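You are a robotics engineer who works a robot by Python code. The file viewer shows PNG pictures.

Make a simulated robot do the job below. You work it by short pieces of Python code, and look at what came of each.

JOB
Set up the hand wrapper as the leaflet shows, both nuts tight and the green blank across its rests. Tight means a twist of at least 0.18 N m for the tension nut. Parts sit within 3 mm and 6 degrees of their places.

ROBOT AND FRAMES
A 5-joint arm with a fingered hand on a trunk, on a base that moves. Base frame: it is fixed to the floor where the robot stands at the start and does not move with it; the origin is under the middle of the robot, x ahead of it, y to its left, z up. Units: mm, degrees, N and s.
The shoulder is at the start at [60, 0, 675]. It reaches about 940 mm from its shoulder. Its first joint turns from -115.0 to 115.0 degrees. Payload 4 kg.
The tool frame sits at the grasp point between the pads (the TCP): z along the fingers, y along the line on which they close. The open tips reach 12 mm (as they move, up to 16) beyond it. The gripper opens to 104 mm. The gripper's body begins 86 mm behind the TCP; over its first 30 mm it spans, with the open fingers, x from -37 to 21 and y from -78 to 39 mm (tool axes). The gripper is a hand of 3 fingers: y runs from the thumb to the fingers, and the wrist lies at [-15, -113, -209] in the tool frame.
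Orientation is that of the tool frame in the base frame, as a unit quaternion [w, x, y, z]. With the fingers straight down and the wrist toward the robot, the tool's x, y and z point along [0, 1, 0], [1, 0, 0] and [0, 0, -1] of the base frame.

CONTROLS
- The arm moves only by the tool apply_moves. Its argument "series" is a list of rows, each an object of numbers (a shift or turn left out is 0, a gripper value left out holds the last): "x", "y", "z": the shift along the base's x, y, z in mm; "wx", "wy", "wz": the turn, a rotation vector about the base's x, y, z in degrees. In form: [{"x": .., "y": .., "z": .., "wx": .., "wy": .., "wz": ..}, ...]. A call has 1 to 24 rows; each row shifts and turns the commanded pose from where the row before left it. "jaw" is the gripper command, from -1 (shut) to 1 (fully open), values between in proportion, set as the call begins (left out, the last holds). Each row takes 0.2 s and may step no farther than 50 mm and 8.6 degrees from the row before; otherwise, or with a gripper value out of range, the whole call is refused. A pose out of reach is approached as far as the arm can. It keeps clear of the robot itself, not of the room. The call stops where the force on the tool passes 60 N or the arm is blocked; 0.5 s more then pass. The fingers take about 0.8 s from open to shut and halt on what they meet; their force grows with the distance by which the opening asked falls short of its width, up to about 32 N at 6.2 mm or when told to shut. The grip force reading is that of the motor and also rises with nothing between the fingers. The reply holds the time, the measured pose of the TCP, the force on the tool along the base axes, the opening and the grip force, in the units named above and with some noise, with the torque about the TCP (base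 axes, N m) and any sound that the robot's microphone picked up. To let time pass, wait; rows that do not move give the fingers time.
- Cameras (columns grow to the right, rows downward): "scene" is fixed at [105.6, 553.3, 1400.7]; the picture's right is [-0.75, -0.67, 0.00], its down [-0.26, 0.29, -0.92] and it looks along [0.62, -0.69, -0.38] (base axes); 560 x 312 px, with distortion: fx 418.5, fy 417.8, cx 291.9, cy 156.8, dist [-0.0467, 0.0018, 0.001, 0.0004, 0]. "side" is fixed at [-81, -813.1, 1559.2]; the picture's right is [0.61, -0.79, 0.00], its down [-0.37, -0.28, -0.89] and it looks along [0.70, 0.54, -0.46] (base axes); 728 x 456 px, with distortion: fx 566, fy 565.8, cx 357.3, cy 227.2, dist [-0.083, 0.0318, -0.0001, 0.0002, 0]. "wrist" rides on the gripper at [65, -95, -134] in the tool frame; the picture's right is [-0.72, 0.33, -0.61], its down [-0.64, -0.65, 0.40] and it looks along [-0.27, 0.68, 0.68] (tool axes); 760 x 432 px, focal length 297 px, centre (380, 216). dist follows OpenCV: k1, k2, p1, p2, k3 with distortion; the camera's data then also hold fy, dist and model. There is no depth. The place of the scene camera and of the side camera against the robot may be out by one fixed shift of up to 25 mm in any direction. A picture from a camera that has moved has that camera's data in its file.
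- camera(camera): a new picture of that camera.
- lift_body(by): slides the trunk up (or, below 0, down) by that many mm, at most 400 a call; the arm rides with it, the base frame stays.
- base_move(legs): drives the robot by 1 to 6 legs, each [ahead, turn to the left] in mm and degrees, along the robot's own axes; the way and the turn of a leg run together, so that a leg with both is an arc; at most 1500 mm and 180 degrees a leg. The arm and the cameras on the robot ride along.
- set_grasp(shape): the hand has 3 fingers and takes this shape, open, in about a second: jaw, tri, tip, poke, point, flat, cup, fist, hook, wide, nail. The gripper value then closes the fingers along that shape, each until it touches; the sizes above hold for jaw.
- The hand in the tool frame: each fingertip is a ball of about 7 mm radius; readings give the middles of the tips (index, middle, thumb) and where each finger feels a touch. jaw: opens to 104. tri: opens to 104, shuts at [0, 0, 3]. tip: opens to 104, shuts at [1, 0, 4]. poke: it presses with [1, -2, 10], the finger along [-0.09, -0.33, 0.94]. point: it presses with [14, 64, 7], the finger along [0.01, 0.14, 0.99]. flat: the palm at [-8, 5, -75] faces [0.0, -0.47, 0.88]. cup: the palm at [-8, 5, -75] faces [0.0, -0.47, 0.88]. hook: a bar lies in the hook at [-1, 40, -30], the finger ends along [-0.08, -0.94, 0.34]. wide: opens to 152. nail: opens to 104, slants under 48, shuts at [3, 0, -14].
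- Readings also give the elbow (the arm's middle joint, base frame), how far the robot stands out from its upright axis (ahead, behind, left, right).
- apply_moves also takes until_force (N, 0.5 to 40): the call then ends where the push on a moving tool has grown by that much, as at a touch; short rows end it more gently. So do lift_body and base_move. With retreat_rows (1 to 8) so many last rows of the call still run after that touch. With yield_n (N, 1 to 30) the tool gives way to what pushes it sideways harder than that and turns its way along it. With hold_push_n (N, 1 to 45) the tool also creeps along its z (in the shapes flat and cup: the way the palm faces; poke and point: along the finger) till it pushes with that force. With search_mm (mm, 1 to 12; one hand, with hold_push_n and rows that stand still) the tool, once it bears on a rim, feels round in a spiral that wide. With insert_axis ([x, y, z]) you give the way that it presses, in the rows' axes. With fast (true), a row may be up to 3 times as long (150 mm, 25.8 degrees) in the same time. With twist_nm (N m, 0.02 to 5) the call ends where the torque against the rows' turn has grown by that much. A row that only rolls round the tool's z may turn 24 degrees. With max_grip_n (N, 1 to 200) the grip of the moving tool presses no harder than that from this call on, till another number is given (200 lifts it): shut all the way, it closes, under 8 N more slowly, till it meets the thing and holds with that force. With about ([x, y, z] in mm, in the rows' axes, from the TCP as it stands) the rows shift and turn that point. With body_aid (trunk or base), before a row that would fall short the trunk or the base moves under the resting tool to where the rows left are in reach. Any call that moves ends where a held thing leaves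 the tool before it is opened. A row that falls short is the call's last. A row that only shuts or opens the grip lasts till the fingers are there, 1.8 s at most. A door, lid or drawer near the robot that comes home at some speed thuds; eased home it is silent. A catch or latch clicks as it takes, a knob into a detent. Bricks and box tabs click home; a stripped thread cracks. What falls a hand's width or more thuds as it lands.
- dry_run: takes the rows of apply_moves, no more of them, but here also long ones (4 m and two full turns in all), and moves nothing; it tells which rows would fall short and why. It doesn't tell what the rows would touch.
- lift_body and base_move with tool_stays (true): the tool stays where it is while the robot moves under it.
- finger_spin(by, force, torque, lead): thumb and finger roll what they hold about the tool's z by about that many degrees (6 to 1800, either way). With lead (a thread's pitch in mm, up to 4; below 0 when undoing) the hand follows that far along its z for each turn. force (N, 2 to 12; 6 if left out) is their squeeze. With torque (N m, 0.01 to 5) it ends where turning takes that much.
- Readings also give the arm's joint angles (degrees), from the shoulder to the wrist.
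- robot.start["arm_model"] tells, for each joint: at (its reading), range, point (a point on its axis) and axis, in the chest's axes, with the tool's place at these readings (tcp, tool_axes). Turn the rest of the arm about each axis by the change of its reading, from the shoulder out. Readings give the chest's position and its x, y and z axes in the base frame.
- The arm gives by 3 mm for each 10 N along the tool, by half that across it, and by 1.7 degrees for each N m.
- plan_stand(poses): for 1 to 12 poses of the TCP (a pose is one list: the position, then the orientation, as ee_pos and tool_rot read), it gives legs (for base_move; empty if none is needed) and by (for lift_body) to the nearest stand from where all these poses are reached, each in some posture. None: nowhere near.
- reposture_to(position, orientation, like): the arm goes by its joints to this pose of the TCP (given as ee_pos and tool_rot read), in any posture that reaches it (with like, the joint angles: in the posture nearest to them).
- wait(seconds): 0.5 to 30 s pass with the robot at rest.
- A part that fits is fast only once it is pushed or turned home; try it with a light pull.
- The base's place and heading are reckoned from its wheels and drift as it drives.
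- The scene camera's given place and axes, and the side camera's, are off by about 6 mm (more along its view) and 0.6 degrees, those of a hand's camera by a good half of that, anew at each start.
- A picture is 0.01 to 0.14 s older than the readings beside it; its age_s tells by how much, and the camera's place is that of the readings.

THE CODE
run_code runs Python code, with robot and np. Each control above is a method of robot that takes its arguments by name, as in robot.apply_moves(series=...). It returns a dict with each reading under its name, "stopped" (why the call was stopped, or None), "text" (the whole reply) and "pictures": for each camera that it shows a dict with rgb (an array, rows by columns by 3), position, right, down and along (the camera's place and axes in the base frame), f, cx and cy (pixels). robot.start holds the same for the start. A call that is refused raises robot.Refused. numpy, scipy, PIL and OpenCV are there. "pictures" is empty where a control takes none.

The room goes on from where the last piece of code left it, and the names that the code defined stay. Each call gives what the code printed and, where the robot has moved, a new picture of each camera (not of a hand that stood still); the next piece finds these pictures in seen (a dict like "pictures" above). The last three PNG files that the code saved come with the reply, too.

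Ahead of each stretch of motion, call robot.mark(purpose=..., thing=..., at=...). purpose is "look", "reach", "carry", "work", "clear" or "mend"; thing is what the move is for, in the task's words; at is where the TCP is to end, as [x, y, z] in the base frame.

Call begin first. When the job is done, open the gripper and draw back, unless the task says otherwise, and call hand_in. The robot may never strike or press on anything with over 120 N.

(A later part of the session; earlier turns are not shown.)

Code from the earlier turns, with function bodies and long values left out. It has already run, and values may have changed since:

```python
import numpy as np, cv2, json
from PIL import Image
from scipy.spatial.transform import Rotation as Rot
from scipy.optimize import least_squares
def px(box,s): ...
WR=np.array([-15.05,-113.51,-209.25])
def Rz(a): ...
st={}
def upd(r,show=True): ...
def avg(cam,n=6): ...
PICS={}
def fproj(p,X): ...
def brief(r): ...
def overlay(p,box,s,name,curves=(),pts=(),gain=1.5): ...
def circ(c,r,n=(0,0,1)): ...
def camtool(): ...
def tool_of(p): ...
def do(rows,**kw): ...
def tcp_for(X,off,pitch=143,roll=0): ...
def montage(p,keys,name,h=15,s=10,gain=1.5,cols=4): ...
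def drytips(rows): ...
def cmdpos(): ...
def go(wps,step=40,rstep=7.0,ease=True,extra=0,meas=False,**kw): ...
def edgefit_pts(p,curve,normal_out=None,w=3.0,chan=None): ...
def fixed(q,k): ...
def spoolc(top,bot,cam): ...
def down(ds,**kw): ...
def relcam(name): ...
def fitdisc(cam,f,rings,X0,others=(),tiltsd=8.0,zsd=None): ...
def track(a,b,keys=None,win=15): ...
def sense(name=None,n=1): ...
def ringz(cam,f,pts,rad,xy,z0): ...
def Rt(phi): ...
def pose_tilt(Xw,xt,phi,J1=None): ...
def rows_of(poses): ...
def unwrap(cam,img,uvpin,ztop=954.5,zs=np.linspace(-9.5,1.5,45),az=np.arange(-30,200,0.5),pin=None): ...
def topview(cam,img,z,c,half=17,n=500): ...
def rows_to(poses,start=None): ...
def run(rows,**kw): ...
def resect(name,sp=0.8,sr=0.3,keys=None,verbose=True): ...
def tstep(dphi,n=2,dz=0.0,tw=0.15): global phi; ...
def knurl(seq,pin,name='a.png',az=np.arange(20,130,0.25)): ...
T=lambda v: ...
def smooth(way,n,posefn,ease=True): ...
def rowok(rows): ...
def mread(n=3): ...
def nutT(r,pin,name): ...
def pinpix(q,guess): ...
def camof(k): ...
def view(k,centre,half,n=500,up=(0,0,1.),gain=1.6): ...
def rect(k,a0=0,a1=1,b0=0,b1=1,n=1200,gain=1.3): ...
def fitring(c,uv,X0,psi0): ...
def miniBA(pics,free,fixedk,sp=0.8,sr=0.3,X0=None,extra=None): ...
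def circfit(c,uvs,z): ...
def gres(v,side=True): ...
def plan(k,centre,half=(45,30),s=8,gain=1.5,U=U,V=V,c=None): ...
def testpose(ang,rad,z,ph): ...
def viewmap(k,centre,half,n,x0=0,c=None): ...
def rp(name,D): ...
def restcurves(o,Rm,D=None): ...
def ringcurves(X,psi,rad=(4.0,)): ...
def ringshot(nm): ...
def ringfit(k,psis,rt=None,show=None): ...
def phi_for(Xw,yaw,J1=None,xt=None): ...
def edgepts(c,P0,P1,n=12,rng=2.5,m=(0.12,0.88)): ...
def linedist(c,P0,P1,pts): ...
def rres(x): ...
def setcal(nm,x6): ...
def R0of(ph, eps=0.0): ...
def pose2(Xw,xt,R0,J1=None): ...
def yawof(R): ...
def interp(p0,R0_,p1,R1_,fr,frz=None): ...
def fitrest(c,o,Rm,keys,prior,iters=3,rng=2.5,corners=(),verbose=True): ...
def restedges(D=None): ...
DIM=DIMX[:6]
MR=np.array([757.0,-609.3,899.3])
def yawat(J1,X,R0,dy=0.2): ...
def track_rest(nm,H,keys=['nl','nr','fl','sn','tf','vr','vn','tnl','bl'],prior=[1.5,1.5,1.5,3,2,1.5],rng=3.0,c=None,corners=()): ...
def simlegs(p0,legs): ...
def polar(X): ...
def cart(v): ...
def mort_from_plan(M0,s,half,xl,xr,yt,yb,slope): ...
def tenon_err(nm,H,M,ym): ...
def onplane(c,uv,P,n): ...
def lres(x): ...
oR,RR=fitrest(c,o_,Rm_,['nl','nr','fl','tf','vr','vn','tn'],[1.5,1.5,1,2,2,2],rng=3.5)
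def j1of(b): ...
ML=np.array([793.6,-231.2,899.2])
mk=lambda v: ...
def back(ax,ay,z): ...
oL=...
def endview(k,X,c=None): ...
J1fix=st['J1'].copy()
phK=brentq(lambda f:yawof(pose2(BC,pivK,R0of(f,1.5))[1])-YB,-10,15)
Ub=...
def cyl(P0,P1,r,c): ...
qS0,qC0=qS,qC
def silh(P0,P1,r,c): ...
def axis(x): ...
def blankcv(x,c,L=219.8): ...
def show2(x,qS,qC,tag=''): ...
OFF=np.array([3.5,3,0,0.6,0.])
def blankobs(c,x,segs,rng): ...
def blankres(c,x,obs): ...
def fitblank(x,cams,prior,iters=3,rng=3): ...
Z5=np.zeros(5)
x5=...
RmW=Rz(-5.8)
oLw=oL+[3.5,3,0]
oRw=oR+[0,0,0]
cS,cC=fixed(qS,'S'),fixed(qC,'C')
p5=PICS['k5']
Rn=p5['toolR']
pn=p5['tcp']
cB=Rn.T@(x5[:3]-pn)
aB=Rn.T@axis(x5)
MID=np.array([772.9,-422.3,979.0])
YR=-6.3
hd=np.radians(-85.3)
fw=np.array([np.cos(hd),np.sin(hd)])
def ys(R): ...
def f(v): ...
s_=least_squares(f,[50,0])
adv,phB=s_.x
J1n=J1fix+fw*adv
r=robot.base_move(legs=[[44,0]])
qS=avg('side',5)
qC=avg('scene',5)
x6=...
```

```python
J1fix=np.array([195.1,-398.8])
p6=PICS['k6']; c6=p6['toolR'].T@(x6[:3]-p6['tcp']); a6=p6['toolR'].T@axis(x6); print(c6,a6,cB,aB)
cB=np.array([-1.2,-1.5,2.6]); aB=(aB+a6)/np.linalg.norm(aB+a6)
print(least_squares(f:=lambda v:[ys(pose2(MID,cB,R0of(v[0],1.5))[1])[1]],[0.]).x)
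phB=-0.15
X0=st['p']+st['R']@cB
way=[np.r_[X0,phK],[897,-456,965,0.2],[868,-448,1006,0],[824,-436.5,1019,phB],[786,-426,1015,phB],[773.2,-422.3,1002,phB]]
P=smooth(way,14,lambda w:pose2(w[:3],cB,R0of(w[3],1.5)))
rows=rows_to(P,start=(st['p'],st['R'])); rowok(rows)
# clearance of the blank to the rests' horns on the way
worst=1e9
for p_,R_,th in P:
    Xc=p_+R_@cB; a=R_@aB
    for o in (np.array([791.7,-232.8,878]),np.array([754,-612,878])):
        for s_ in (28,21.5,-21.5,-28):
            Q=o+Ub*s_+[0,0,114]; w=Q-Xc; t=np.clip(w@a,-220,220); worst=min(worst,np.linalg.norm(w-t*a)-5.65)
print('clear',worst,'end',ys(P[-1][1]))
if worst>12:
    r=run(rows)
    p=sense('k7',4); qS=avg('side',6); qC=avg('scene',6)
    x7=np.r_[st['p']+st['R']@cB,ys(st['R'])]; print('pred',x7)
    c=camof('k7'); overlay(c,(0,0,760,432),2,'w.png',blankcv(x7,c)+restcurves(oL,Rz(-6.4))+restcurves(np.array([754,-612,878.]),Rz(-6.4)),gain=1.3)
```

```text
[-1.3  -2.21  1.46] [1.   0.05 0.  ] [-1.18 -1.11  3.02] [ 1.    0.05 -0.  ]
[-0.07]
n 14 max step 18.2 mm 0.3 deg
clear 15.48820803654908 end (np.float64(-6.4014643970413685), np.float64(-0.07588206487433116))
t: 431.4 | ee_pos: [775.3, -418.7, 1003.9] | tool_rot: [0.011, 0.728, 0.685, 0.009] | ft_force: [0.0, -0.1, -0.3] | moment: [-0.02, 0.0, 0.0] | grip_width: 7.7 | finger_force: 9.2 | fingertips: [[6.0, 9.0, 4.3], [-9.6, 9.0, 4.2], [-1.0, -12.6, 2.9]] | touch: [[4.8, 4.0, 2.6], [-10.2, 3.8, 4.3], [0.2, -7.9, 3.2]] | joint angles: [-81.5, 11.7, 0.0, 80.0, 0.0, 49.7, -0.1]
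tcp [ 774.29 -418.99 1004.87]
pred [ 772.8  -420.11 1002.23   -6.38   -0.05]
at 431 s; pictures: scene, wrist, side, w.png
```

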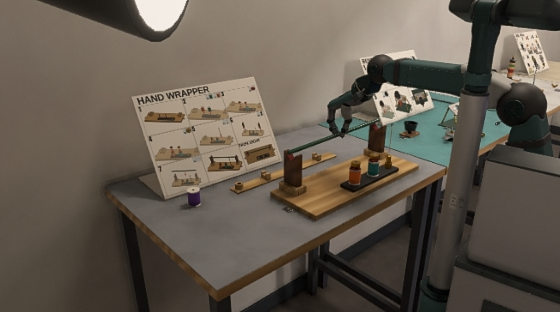

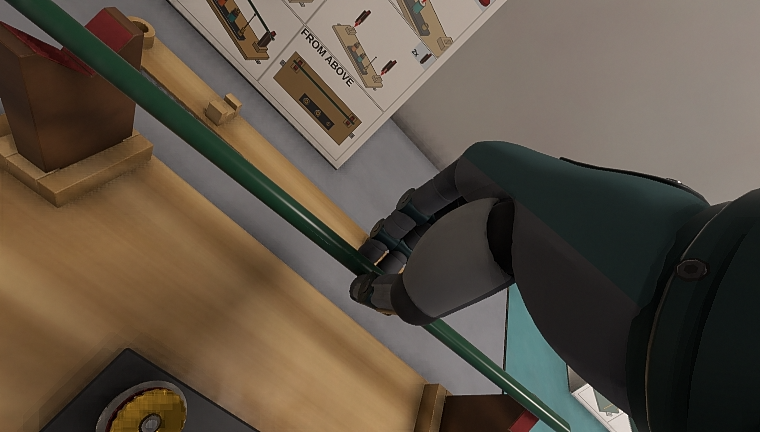

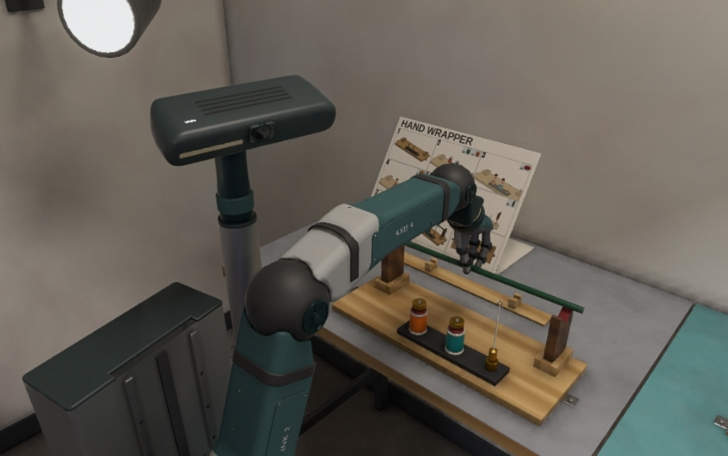

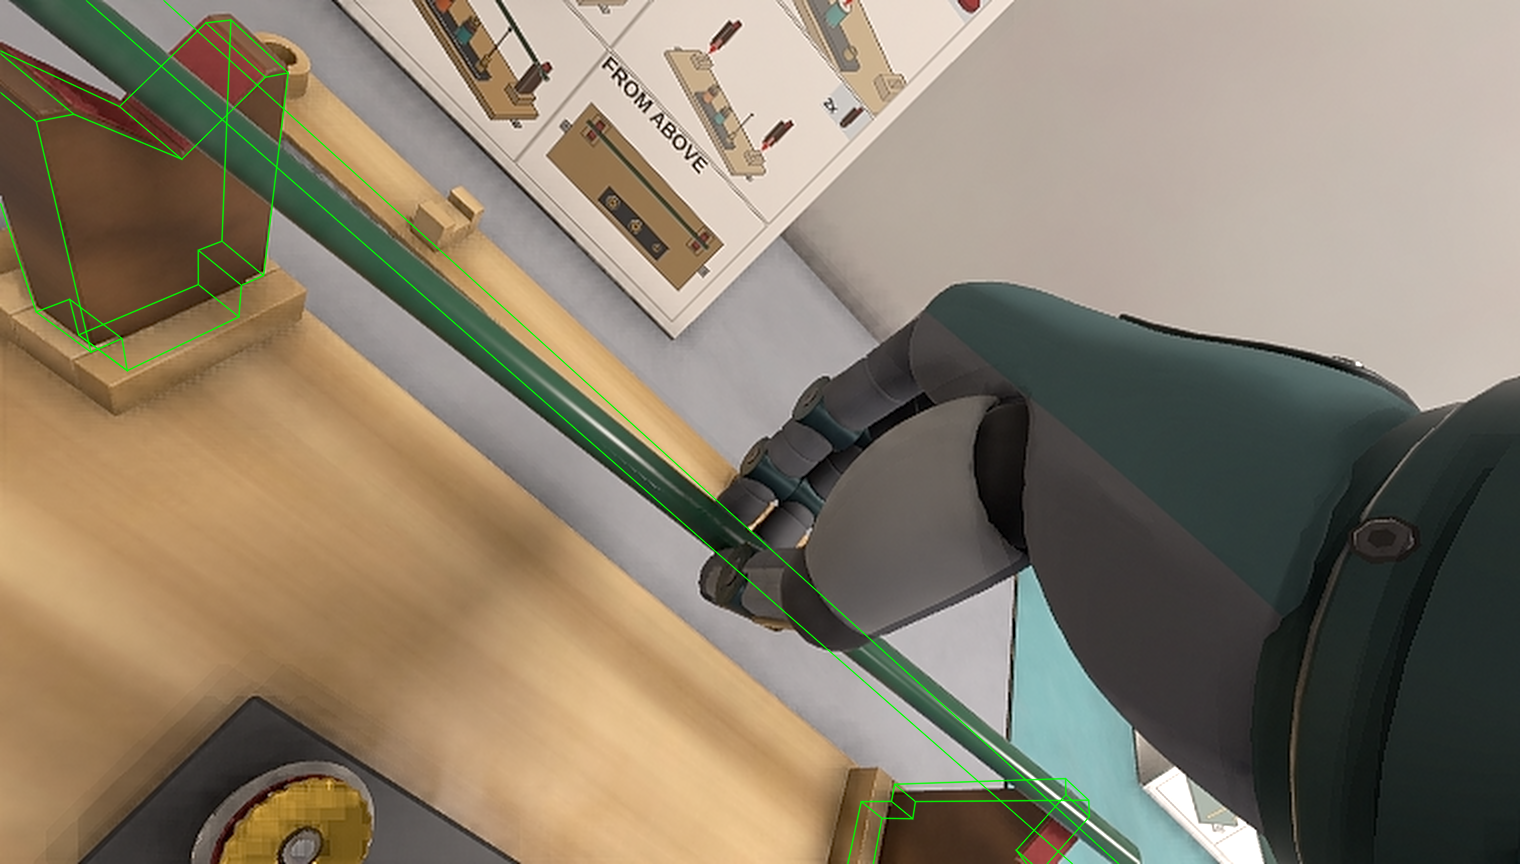

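```python
x7=np.r_[st['p']+st['R']@cB,-3.4,0]
x7=fitblank(x7,[(camof('k7'),[(20,120),(120,150),(-100,-150)],Z5,1.5)],[1,0.3,1,3,0.1])
cS,cC=fixed(qS,'S'),fixed(qC,'C')
def show3(x):
    cS,cC=fixed(qS,'S'),fixed(qC,'C')
    overlay(cS,(375,225,605,345),6,'s.png',blankcv(x,cS) if x is not None else (),gain=1.6)
    overlay(cC,(275,105,400,175),11,'c.png',blankcv(x,cC) if x is not None else (),gain=1.6)
x7=fitblank(x7,[(camof('k7'),[(20,120),(120,150),(-100,-150)],Z5,1),(fixed(qS,'S'),[(110,30),(-45,-165)],OFF,1),(fixed(qC,'C'),[(170,20),(-40,-150)],OFF,1)],[1.5,0.3,1.5,2,2])
show3(x7+OFF)
c=camof('k7'); overlay(c,(0,0,760,432),2,'w.png',blankcv(x7,c),gain=1.3)
```

```text
x [ 771.41 -420.1  1004.12   -2.87    0.03] sd [0.73 0.3  0.99 0.09 0.1 ]
[(20, 0, 0.13), (20, 1, -0.16), (120, 0, -0.1), (120, 1, -0.3), (-100, 0, -0.13), (-100, 1, -0.01)]
x [ 772.62 -420.1  1002.51   -2.14    1.  ] sd [0.23 0.3  0.27 0.13 0.15]
[(20, 0, 0.16), (20, 1, -0.2), (120, 0, 0.44), (120, 1, -0.26), (-100, 0, 0.08), (-100, 1, -0.16)]
[(110, 0, -0.19), (110, 1, 0.15), (-45, 0, -0.19), (-45, 1, -0.01)]
[(170, 0, 0.01), (170, 1, 0.14), (-40, 0, -0.01), (-40, 1, 1.42)]
at 431 s; pictures: s.png, c.png, w.png
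```

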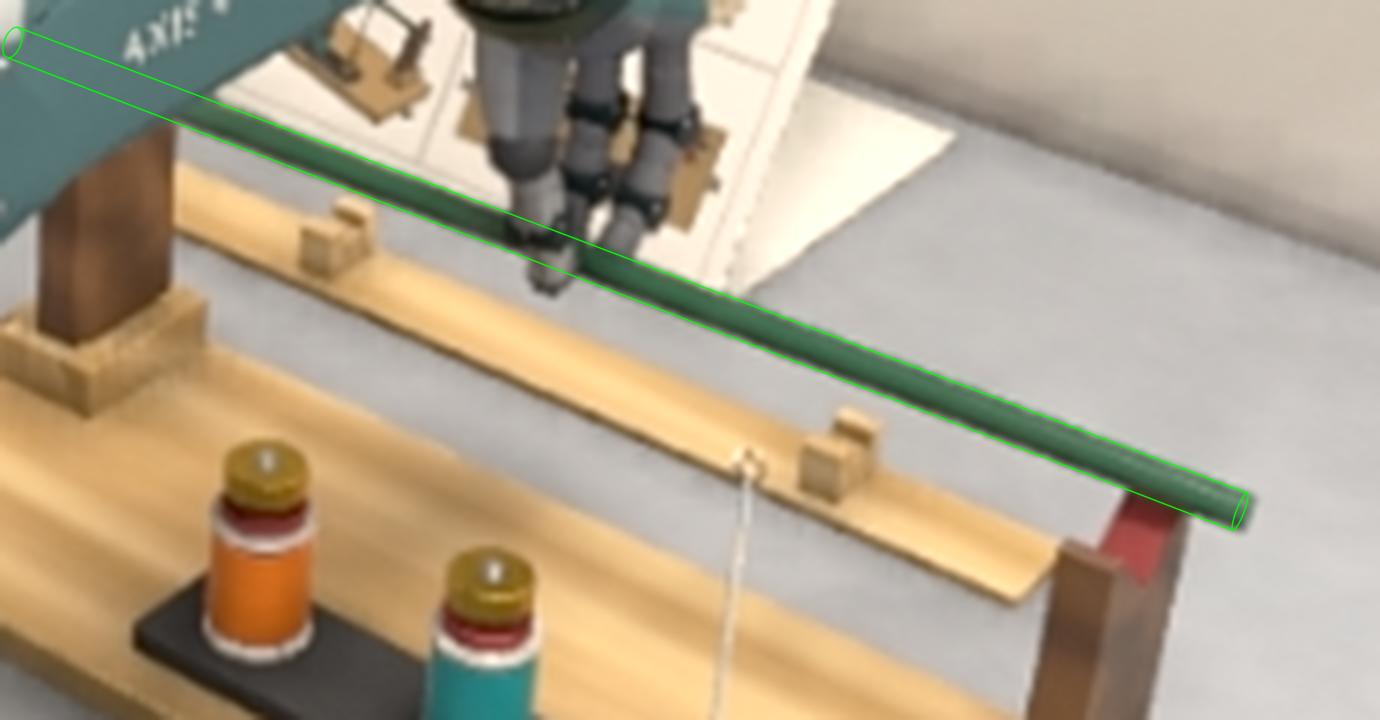

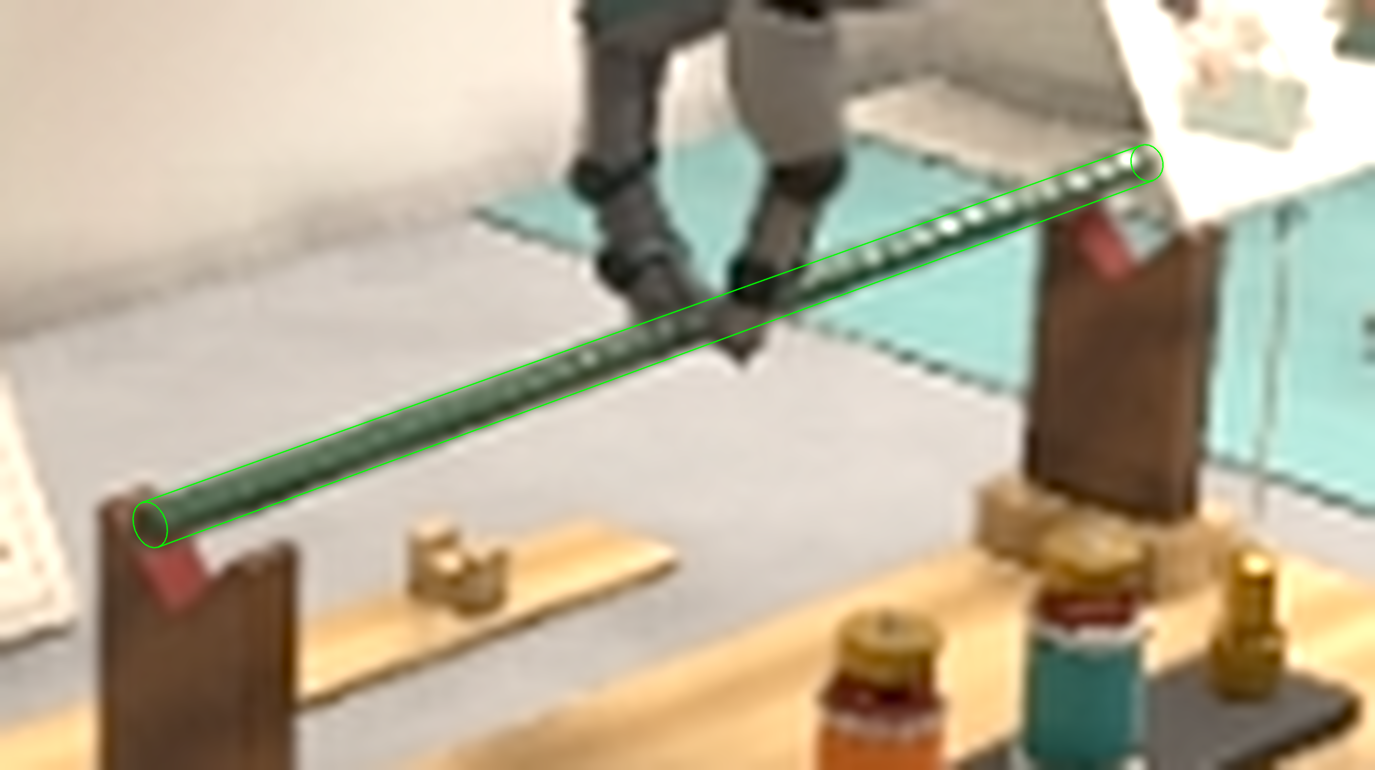

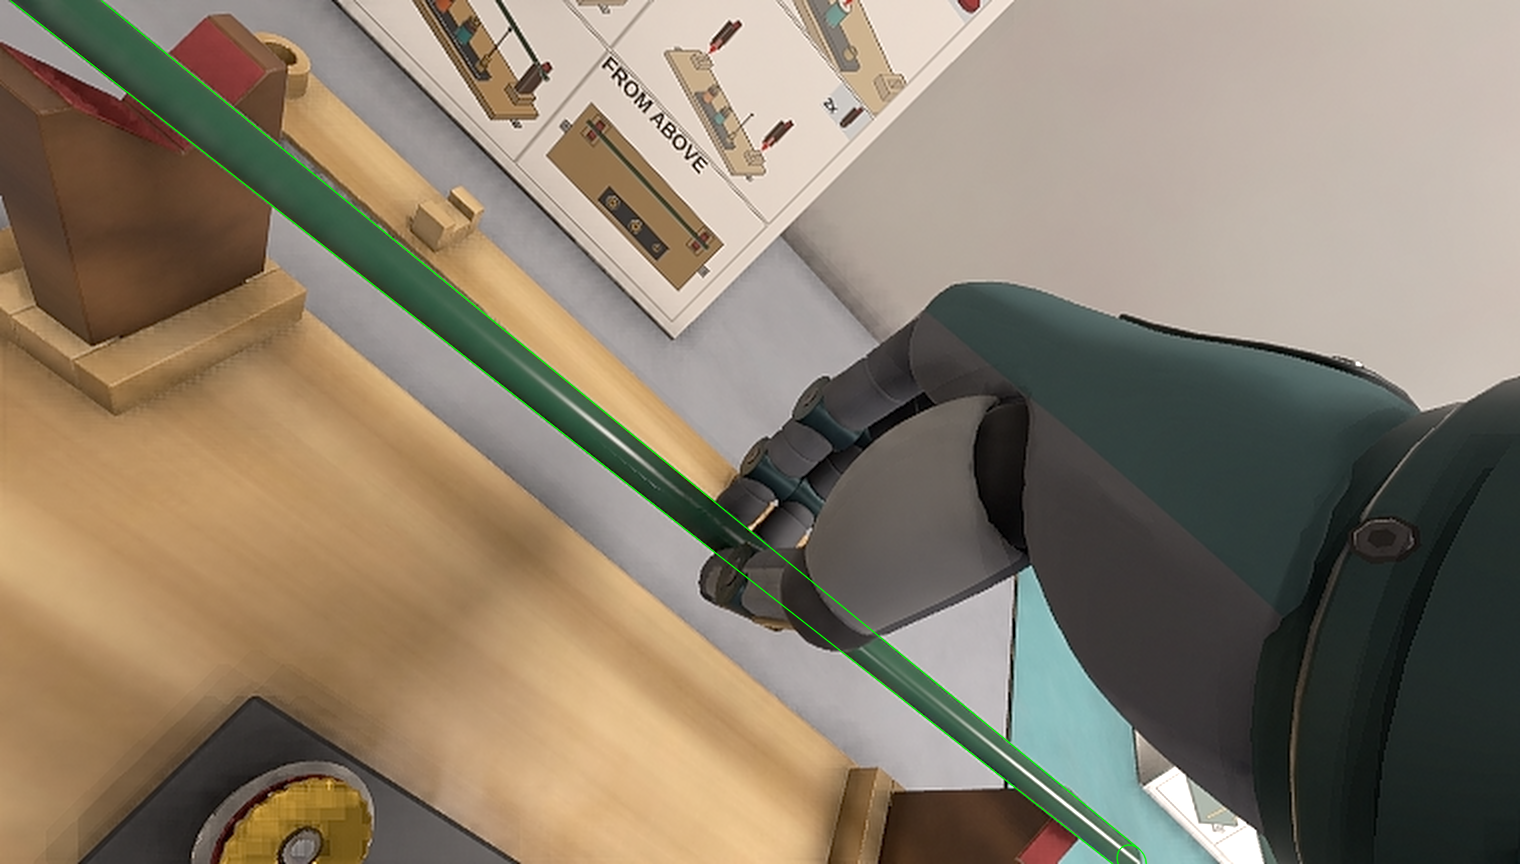

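```python
def cropim(q,box,s,gain=1.6):
    x0,y0,x1,y1=box
    c=cv2.resize(q['f32'][y0:y1,x0:x1],None,fx=s,fy=s,interpolation=cv2.INTER_LANCZOS4)
    return np.clip(255*(np.clip(c,0,255)*gain/255)**0.8,0,255).astype(np.uint8)
box=(535,300,590,380)
Image.fromarray(np.hstack([cropim(qS0,box,9),cropim(qS,box,9)])).save('s.png')
for nm,a,b,bx in(('side R',qS0,qS,(545,330,575,360)),('scene L',qC0,qC,(278,165,308,185)),('scene R',qC0,qC,(363,138,392,150))):
    A=a['f32'][bx[1]:bx[3],bx[0]:bx[2]].mean(2).astype(np.float32); B=b['f32'][bx[1]:bx[3],bx[0]:bx[2]].mean(2).astype(np.float32)
    try:
        cc,W_=cv2.findTransformECC(A,B,np.eye(2,3,dtype=np.float32),cv2.MOTION_TRANSLATION,(3,100,1e-6),None,1); print(nm,cc,W_[:,2])
    except Exception as e: print(nm,e)
c=camof('k7')
overlay(c,(0,0,170,215),5,'a.png',restcurves(oL,Rz(-6.4)),gain=1.8)
overlay(c,(405,365,585,432),7,'b.png',restcurves(np.array([751.5,-612,878.]),Rz(-6.4)),gain=2)
```

```text
side R 0.9714229262073217 [ 0.05 -0.12]
scene L 0.9197394031346612 [-0.1  -0.08]
scene R 0.9997875649716498 [-0.02  0.01]
at 431 s; pictures: s.png, a.png, b.png
```

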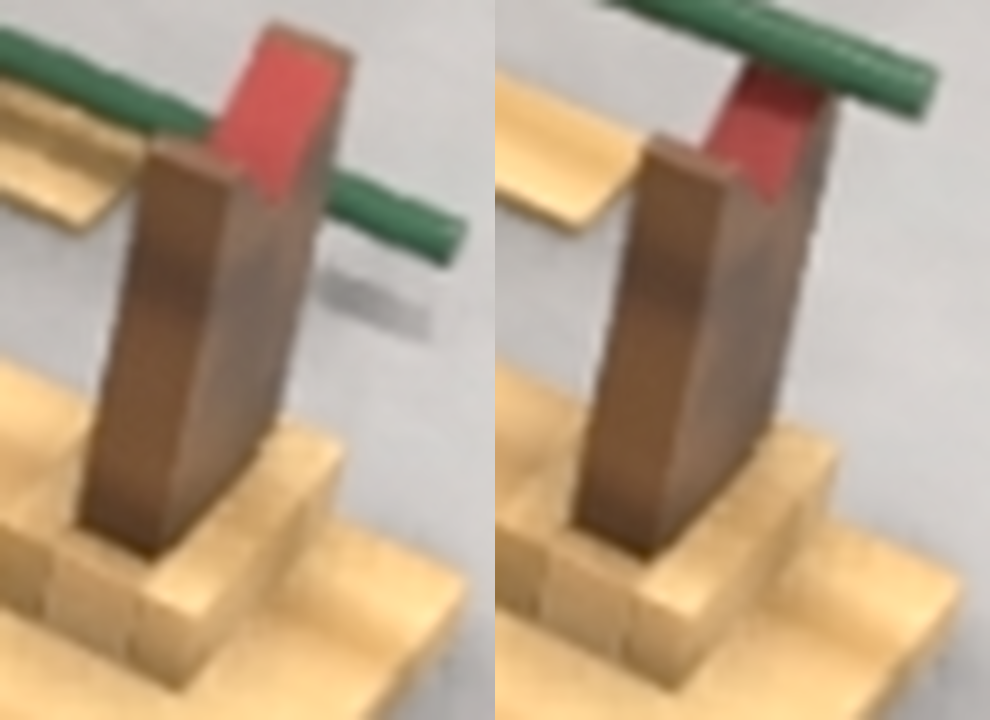

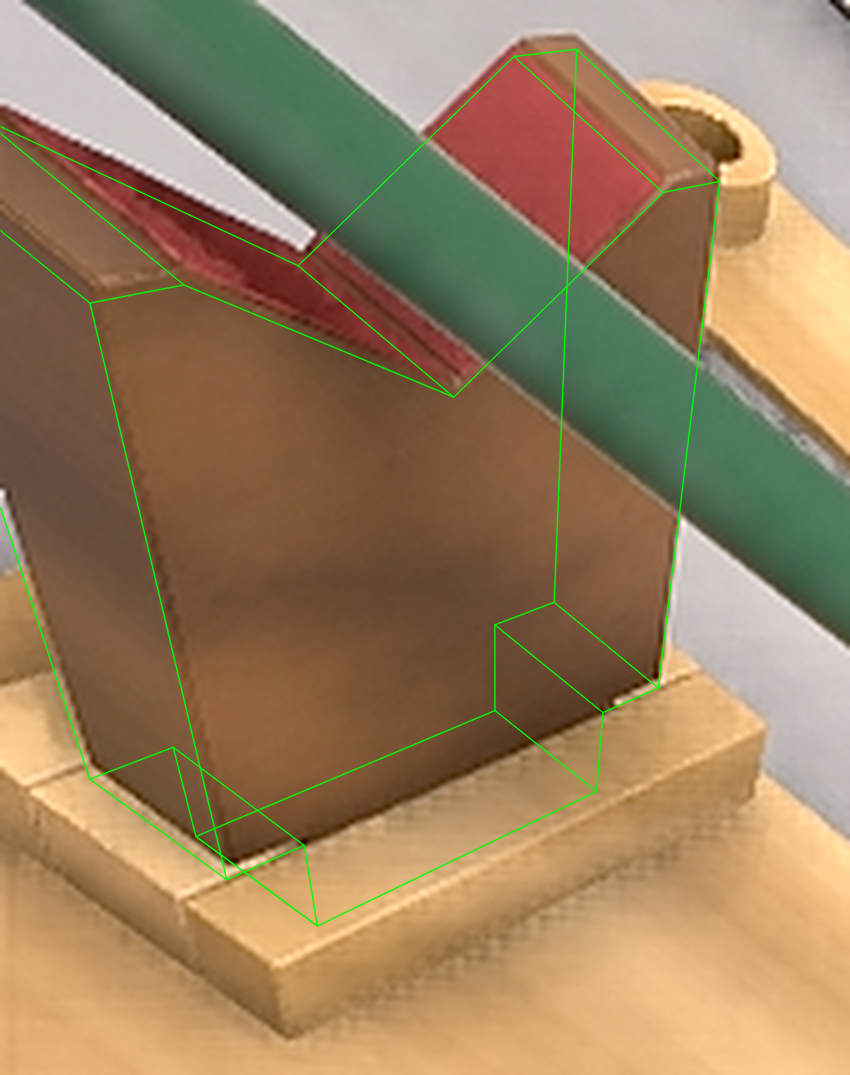

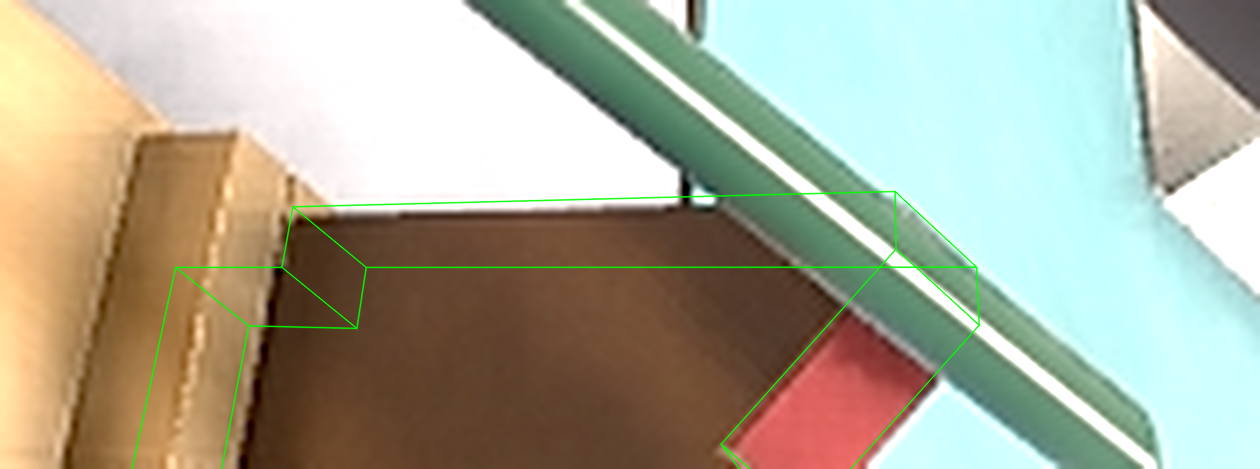

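```python
W_,T_,H_,Lt,Ht,Hv=DIM; T_=17.3
P_=px((0,0,170,215),5)
cor=[((-W_/2,-T_/2,H_),P_(98,288)),((0,-T_/2,Hv),P_(459,385)),((W_/2,-T_/2,H_),P_(716,168)),((21.5,-T_/2,H_),P_(665,180)),((-W_/2,-T_/2,Ht),P_(232,861)),((W_/2,-T_/2,Ht),P_(660,680)),((W_/2,T_/2,H_),P_(576,37)),((0,T_/2,Hv),P_(306,250)),((-W_/2,T_/2,Ht),P_(92,765)),((21.5,T_/2,H_),P_(522,41))]
def fitcor(c,o,cor,prior,yaw=-6.4):
    def pose(x): return o+x[:3],Rz(yaw)@Rot.from_rotvec(np.radians(x[3:])).as_matrix()
    def res(x):
        o2,R2=pose(x); return np.r_[np.concatenate([(fproj(c,o2+R2@np.array(m))-uv)/0.5 for m,uv in cor]),x/np.array(prior)]
    s_=least_squares(res,np.zeros(6)); o2,R2=pose(s_.x)
    print('dx',s_.x,'sd',np.sqrt(np.diag(np.linalg.inv(s_.jac.T@s_.jac))),'rms px',0.5*np.sqrt(np.mean(s_.fun[:-6]**2))); return o2,R2
c=camof('k7')
oL7,RL7=fitcor(c,oL,cor,[3,3,0.8,1,0.6,1.5]); VL=oL7+RL7@[0,0,Hv]; print('VL',VL)
P_=px((405,365,585,432),7)
cor=[((W_/2,T_/2,Ht),P_(288,217)),((0,T_/2,Hv),P_(724,448))]
oR7,RR7=fitcor(c,np.array([751.5,-612,878.]),cor,[3,3,0.8,0.6,0.3,1]); VR=oR7+RR7@[0,0,Hv]; print('VR',VR)
print('spacing',np.linalg.norm(VL-VR),'yaw',-np.degrees(np.arctan2(*(VL-VR)[:2])),'mid',(VL+VR)/2)
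overlay(c,(0,0,170,215),5,'a.png',restcurves(oL7,RL7),gain=1.8)
overlay(c,(405,365,585,432),7,'b.png',restcurves(oR7,RR7)+blankcv(x7,c),gain=2)
print(ML,MR)
```

```text
dx [ 1.94  1.35 -0.37 -0.03  0.02 -0.04] sd [0.29 0.28 0.4  0.15 0.15 0.17] rms px 0.5340833738397908
VL [ 793.69 -231.38  969.9 ]
dx [-1.13 -0.02  0.08  0.04  0.29  0.05] sd [0.53 1.16 0.74 0.47 0.25 0.91] rms px 0.4138847330455734
VR [ 750.83 -612.14  970.51]
spacing 383.16096578684517 yaw -6.422293189924466 mid [ 772.26 -421.76  970.2 ]
[ 793.6 -231.2  899.2] [ 757.  -609.3  899.3]
at 431 s; pictures: a.png, b.png
```

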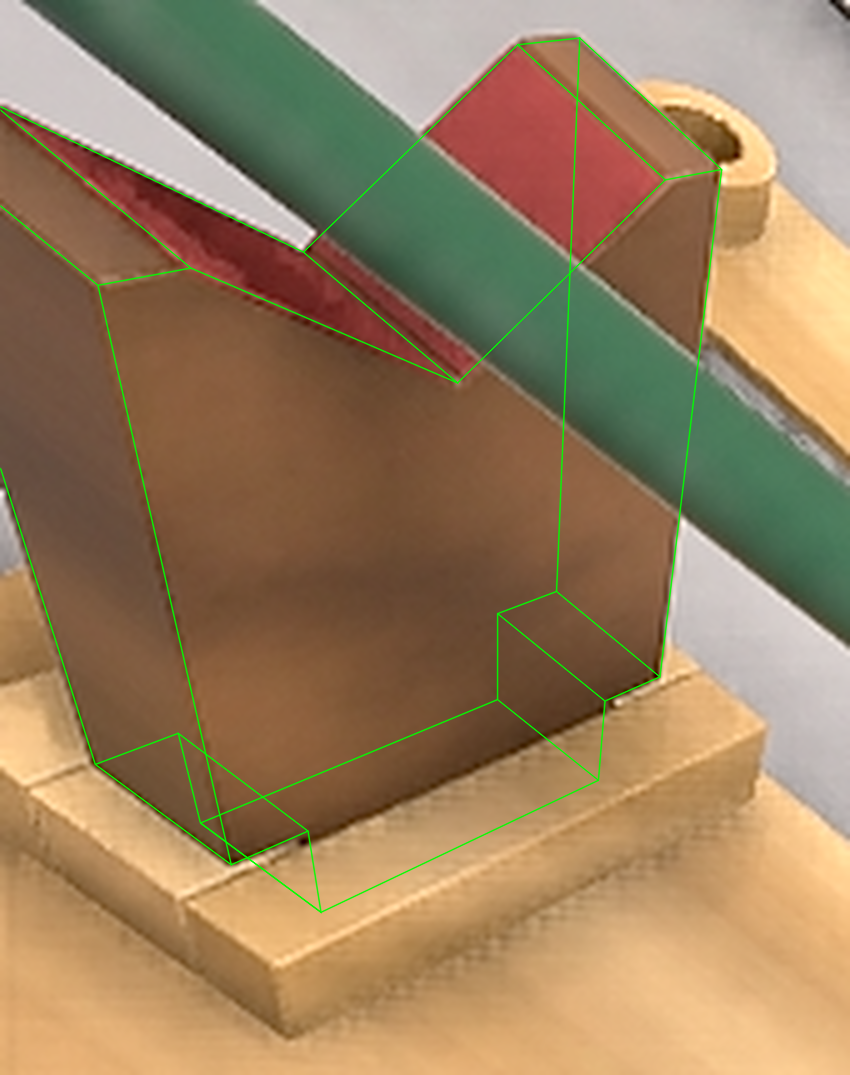

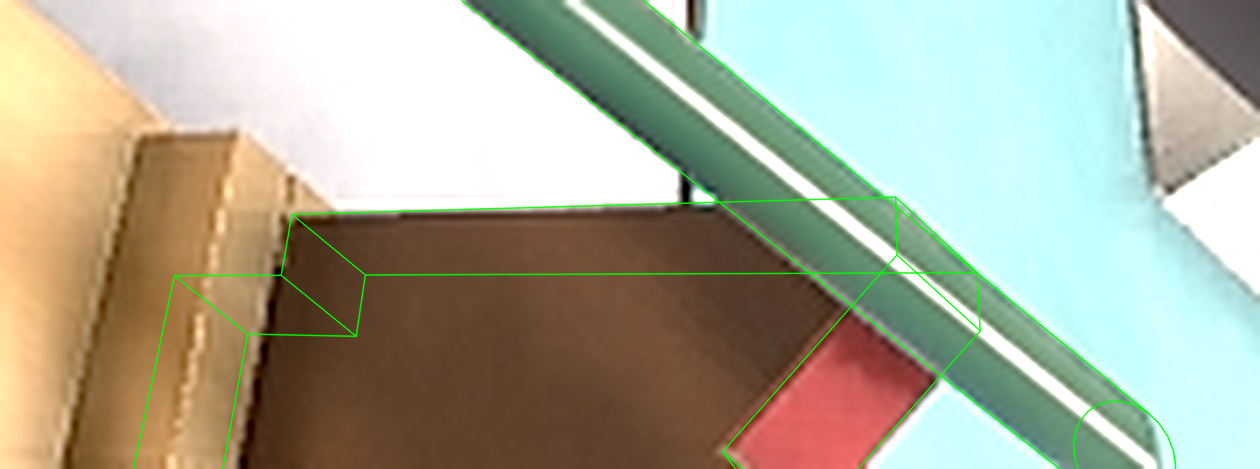

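```python
p7=PICS['k7']; xe=x7.copy(); xe[3]=-2.1; xe[4]=1.1
cB=p7['toolR'].T@(xe[:3]-p7['tcp']); aB=p7['toolR'].T@axis(xe); print(cB,aB)
MID=np.array([772.3,-421.9,978.3])
def f(v):
    return [ys(pose2(MID,cB,R0of(v[0],1.5))[1])[0]+6.3]
ph1=least_squares(f,[3.]).x[0]; R1=pose2(MID,cB,R0of(ph1,1.5))[1]; y1,s1=ys(R1); print(ph1,y1,s1)
X1=MID+[0,0,190*np.tan(np.radians(s1))+3.5]
p1,R1,_=pose2(X1,cB,R0of(ph1,1.5))
P=interp(st['p'],st['R'],p1,R1,[0.15,0.38,0.62,0.85,1.0],[0.05,0.25,0.52,0.8,1.0])
rows=rows_to(P,start=(st['p'],st['R'])); rowok(rows); print(X1,p1-st['p'])
robot.mark(purpose='carry',thing='green blank',at=[773.,-421.,981.])
r=run(rows,until_force=2.5)
p=sense('k8',4); qS=avg('side',6); qC=avg('scene',6)
x8=np.r_[st['p']+st['R']@cB,ys(st['R'])]; print('pred',x8)
c=camof('k8'); overlay(c,(0,0,760,432),2,'w.png',blankcv(x8,c)+restcurves(oL7,RL7)+restcurves(oR7,RR7),gain=1.3)
show3(x8+OFF)
```

```text
[-1.21 -1.67  2.31] [ 1.   -0.02 -0.02]
2.951206155700281 -6.300000000001003 4.1861659039446
n 5 max step 1.9 mm 1.3 deg
[ 772.3  -421.9   995.71] [-0.25 -2.05 -6.75]
t: 432.7 | ee_pos: [775.7, -421.0, 998.2] | tool_rot: [-0.005, 0.751, 0.66, 0.026] | ft_force: [-0.4, 0.1, -0.5] | moment: [0.03, 0.01, -0.05] | grip_width: 7.0 | finger_force: 9.2 | fingertips: [[6.0, 9.0, 4.3], [-11.3, 8.8, 4.3], [0.1, -12.9, 3.3]] | touch: [[6.1, 4.4, 3.4], [-11.6, 3.7, 4.2], [-0.1, -8.1, 2.8]] | joint angles: [-81.0, 11.5, 0.0, 81.3, 0.0, 48.5, 4.3]
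tcp [ 775.01 -422.02  998.66]
pred [ 773.27 -422.91  996.25   -6.01    3.81]
at 433 s; pictures: scene, wrist, side, w.png, s.png, c.png
```

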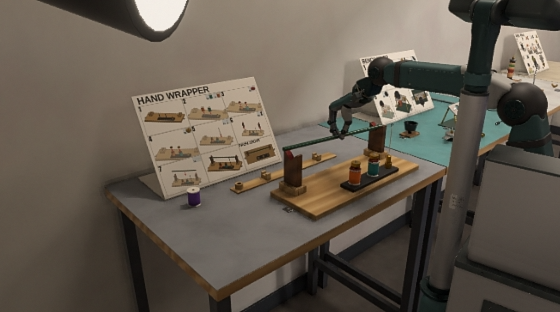

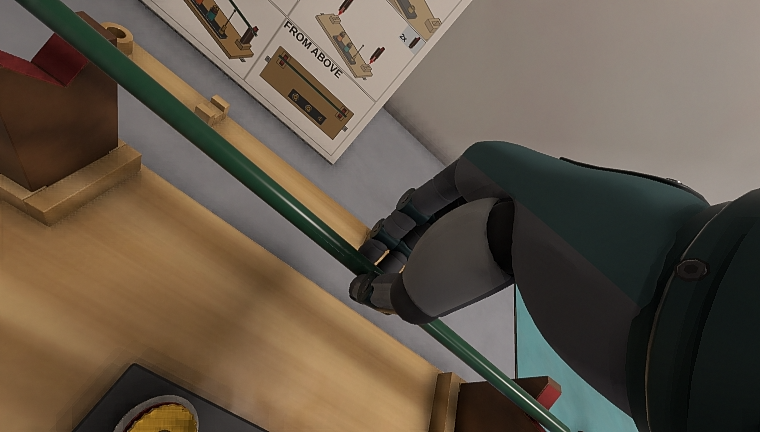

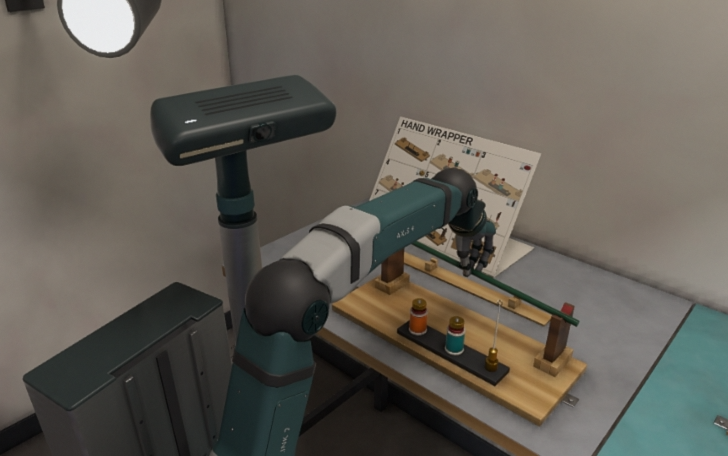

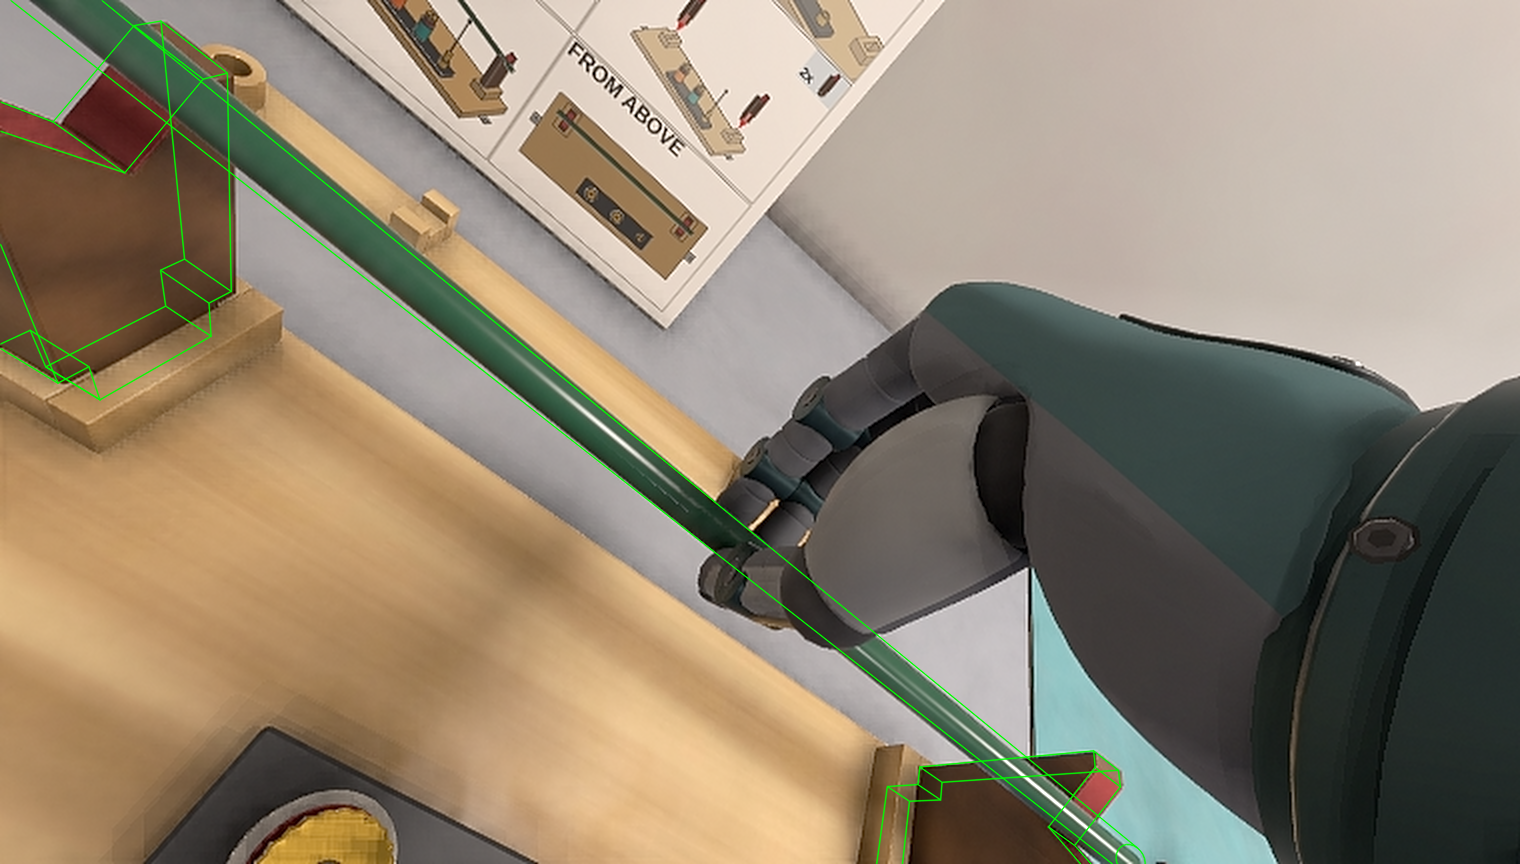

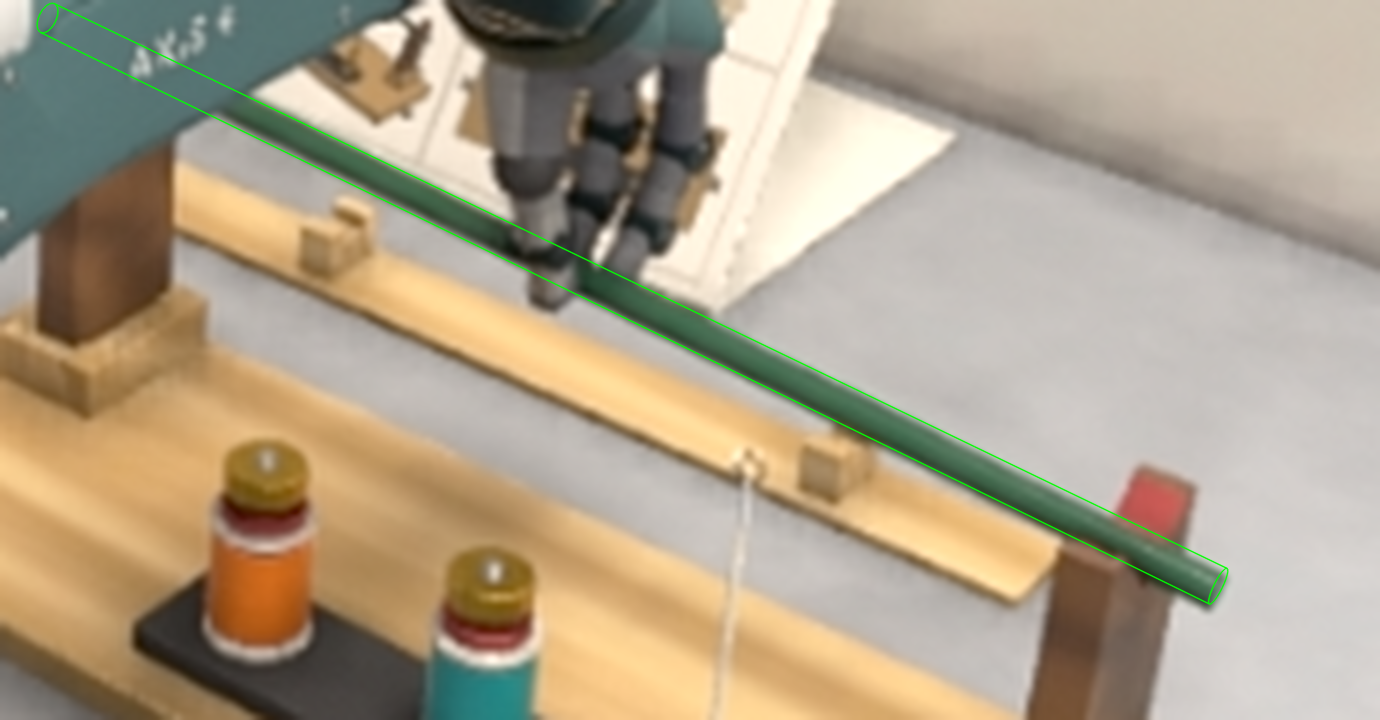

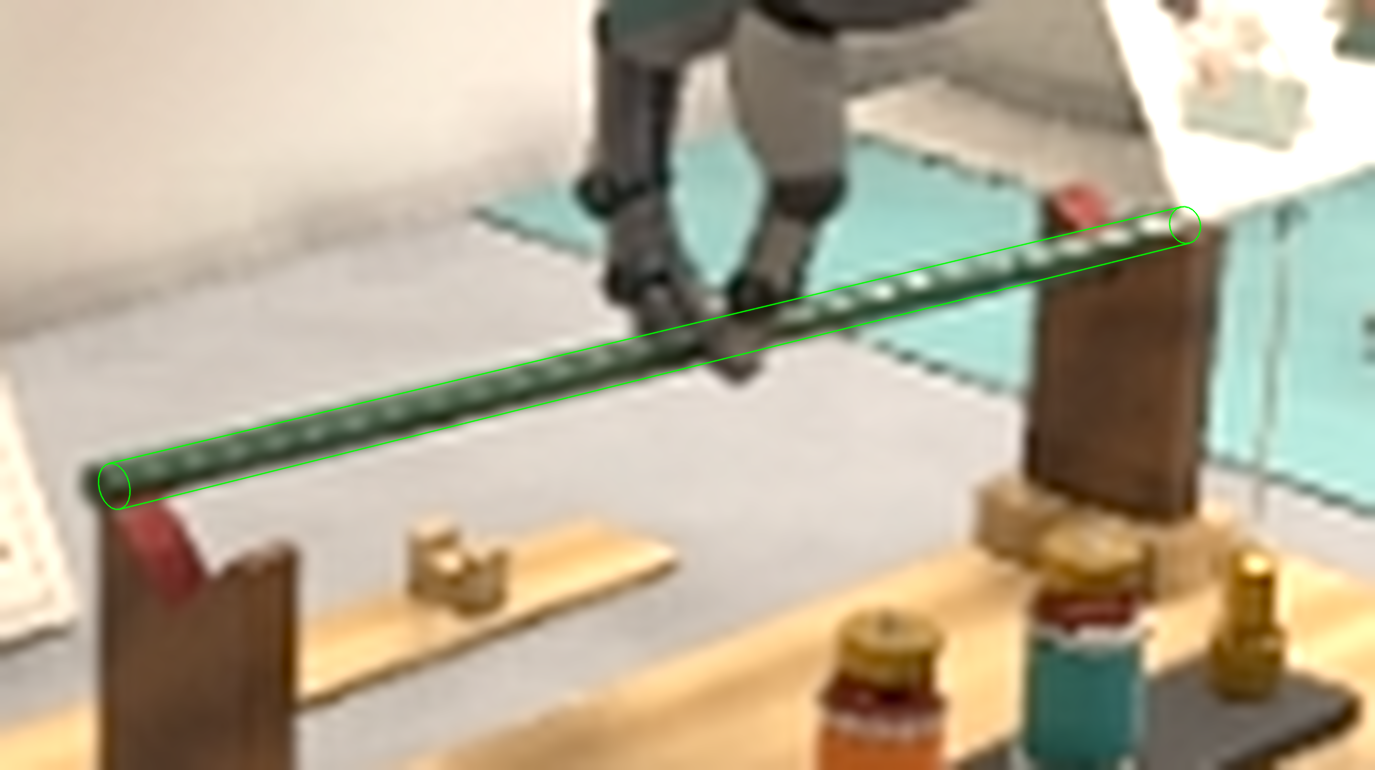

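```python
x8=fitblank(x8,[(camof('k8'),[(20,120),(120,150),(-100,-170)],Z5,1),(fixed(qS,'S'),[(110,30),(-45,-155)],OFF,0.7),(fixed(qC,'C'),[(170,20)],OFF,0.7)],[1.5,0.3,1.5,2,2])
a=axis(x8)
for nm,Vp in(('L',VL),('R',VR)):
    t=(Vp-x8[:3])@a; Q=x8[:3]+t*a; print(nm,'t',t.round(1),'across',((Q-Vp)@Ub).round(1),'above seat',(Q[2]-Vp[2]-8).round(1))
c=camof('k8')
overlay(c,(490,365,600,432),10,'b.png',restcurves(oR7,RR7)+blankcv(x8,c),gain=1.8)
cS=fixed(qS,'S'); cC=fixed(qC,'C')
overlay(cS,(545,295,590,340),20,'s.png',blankcv(x8+OFF,cS)+restcurves(np.array([757,-609.3,878]),Rz(-5.7)),gain=1.8)
overlay(cC,(275,138,315,170),22,'c.png',blankcv(x8+OFF,cC)+restcurves(oLw,Rz(-5.7)),gain=1.8)
```

```text
x [ 773.08 -422.91  996.28   -7.13    3.5 ] sd [0.26 0.3  0.3  0.15 0.17]
[(20, 0, 0.24), (20, 1, -0.13), (120, 0, 0.32), (120, 1, -0.19), (-100, 0, 0.55), (-100, 1, -0.44)]
[(110, 0, -0.11), (110, 1, 0.24), (-45, 0, -0.03), (-45, 1, 0.11)]
[(170, 0, 0.01), (170, 1, 0.07)]
L t 190.6 across 3.3 above seat 30.0
R t -191.7 across -1.4 above seat 6.1
at 433 s; pictures: b.png, s.png, c.png
```

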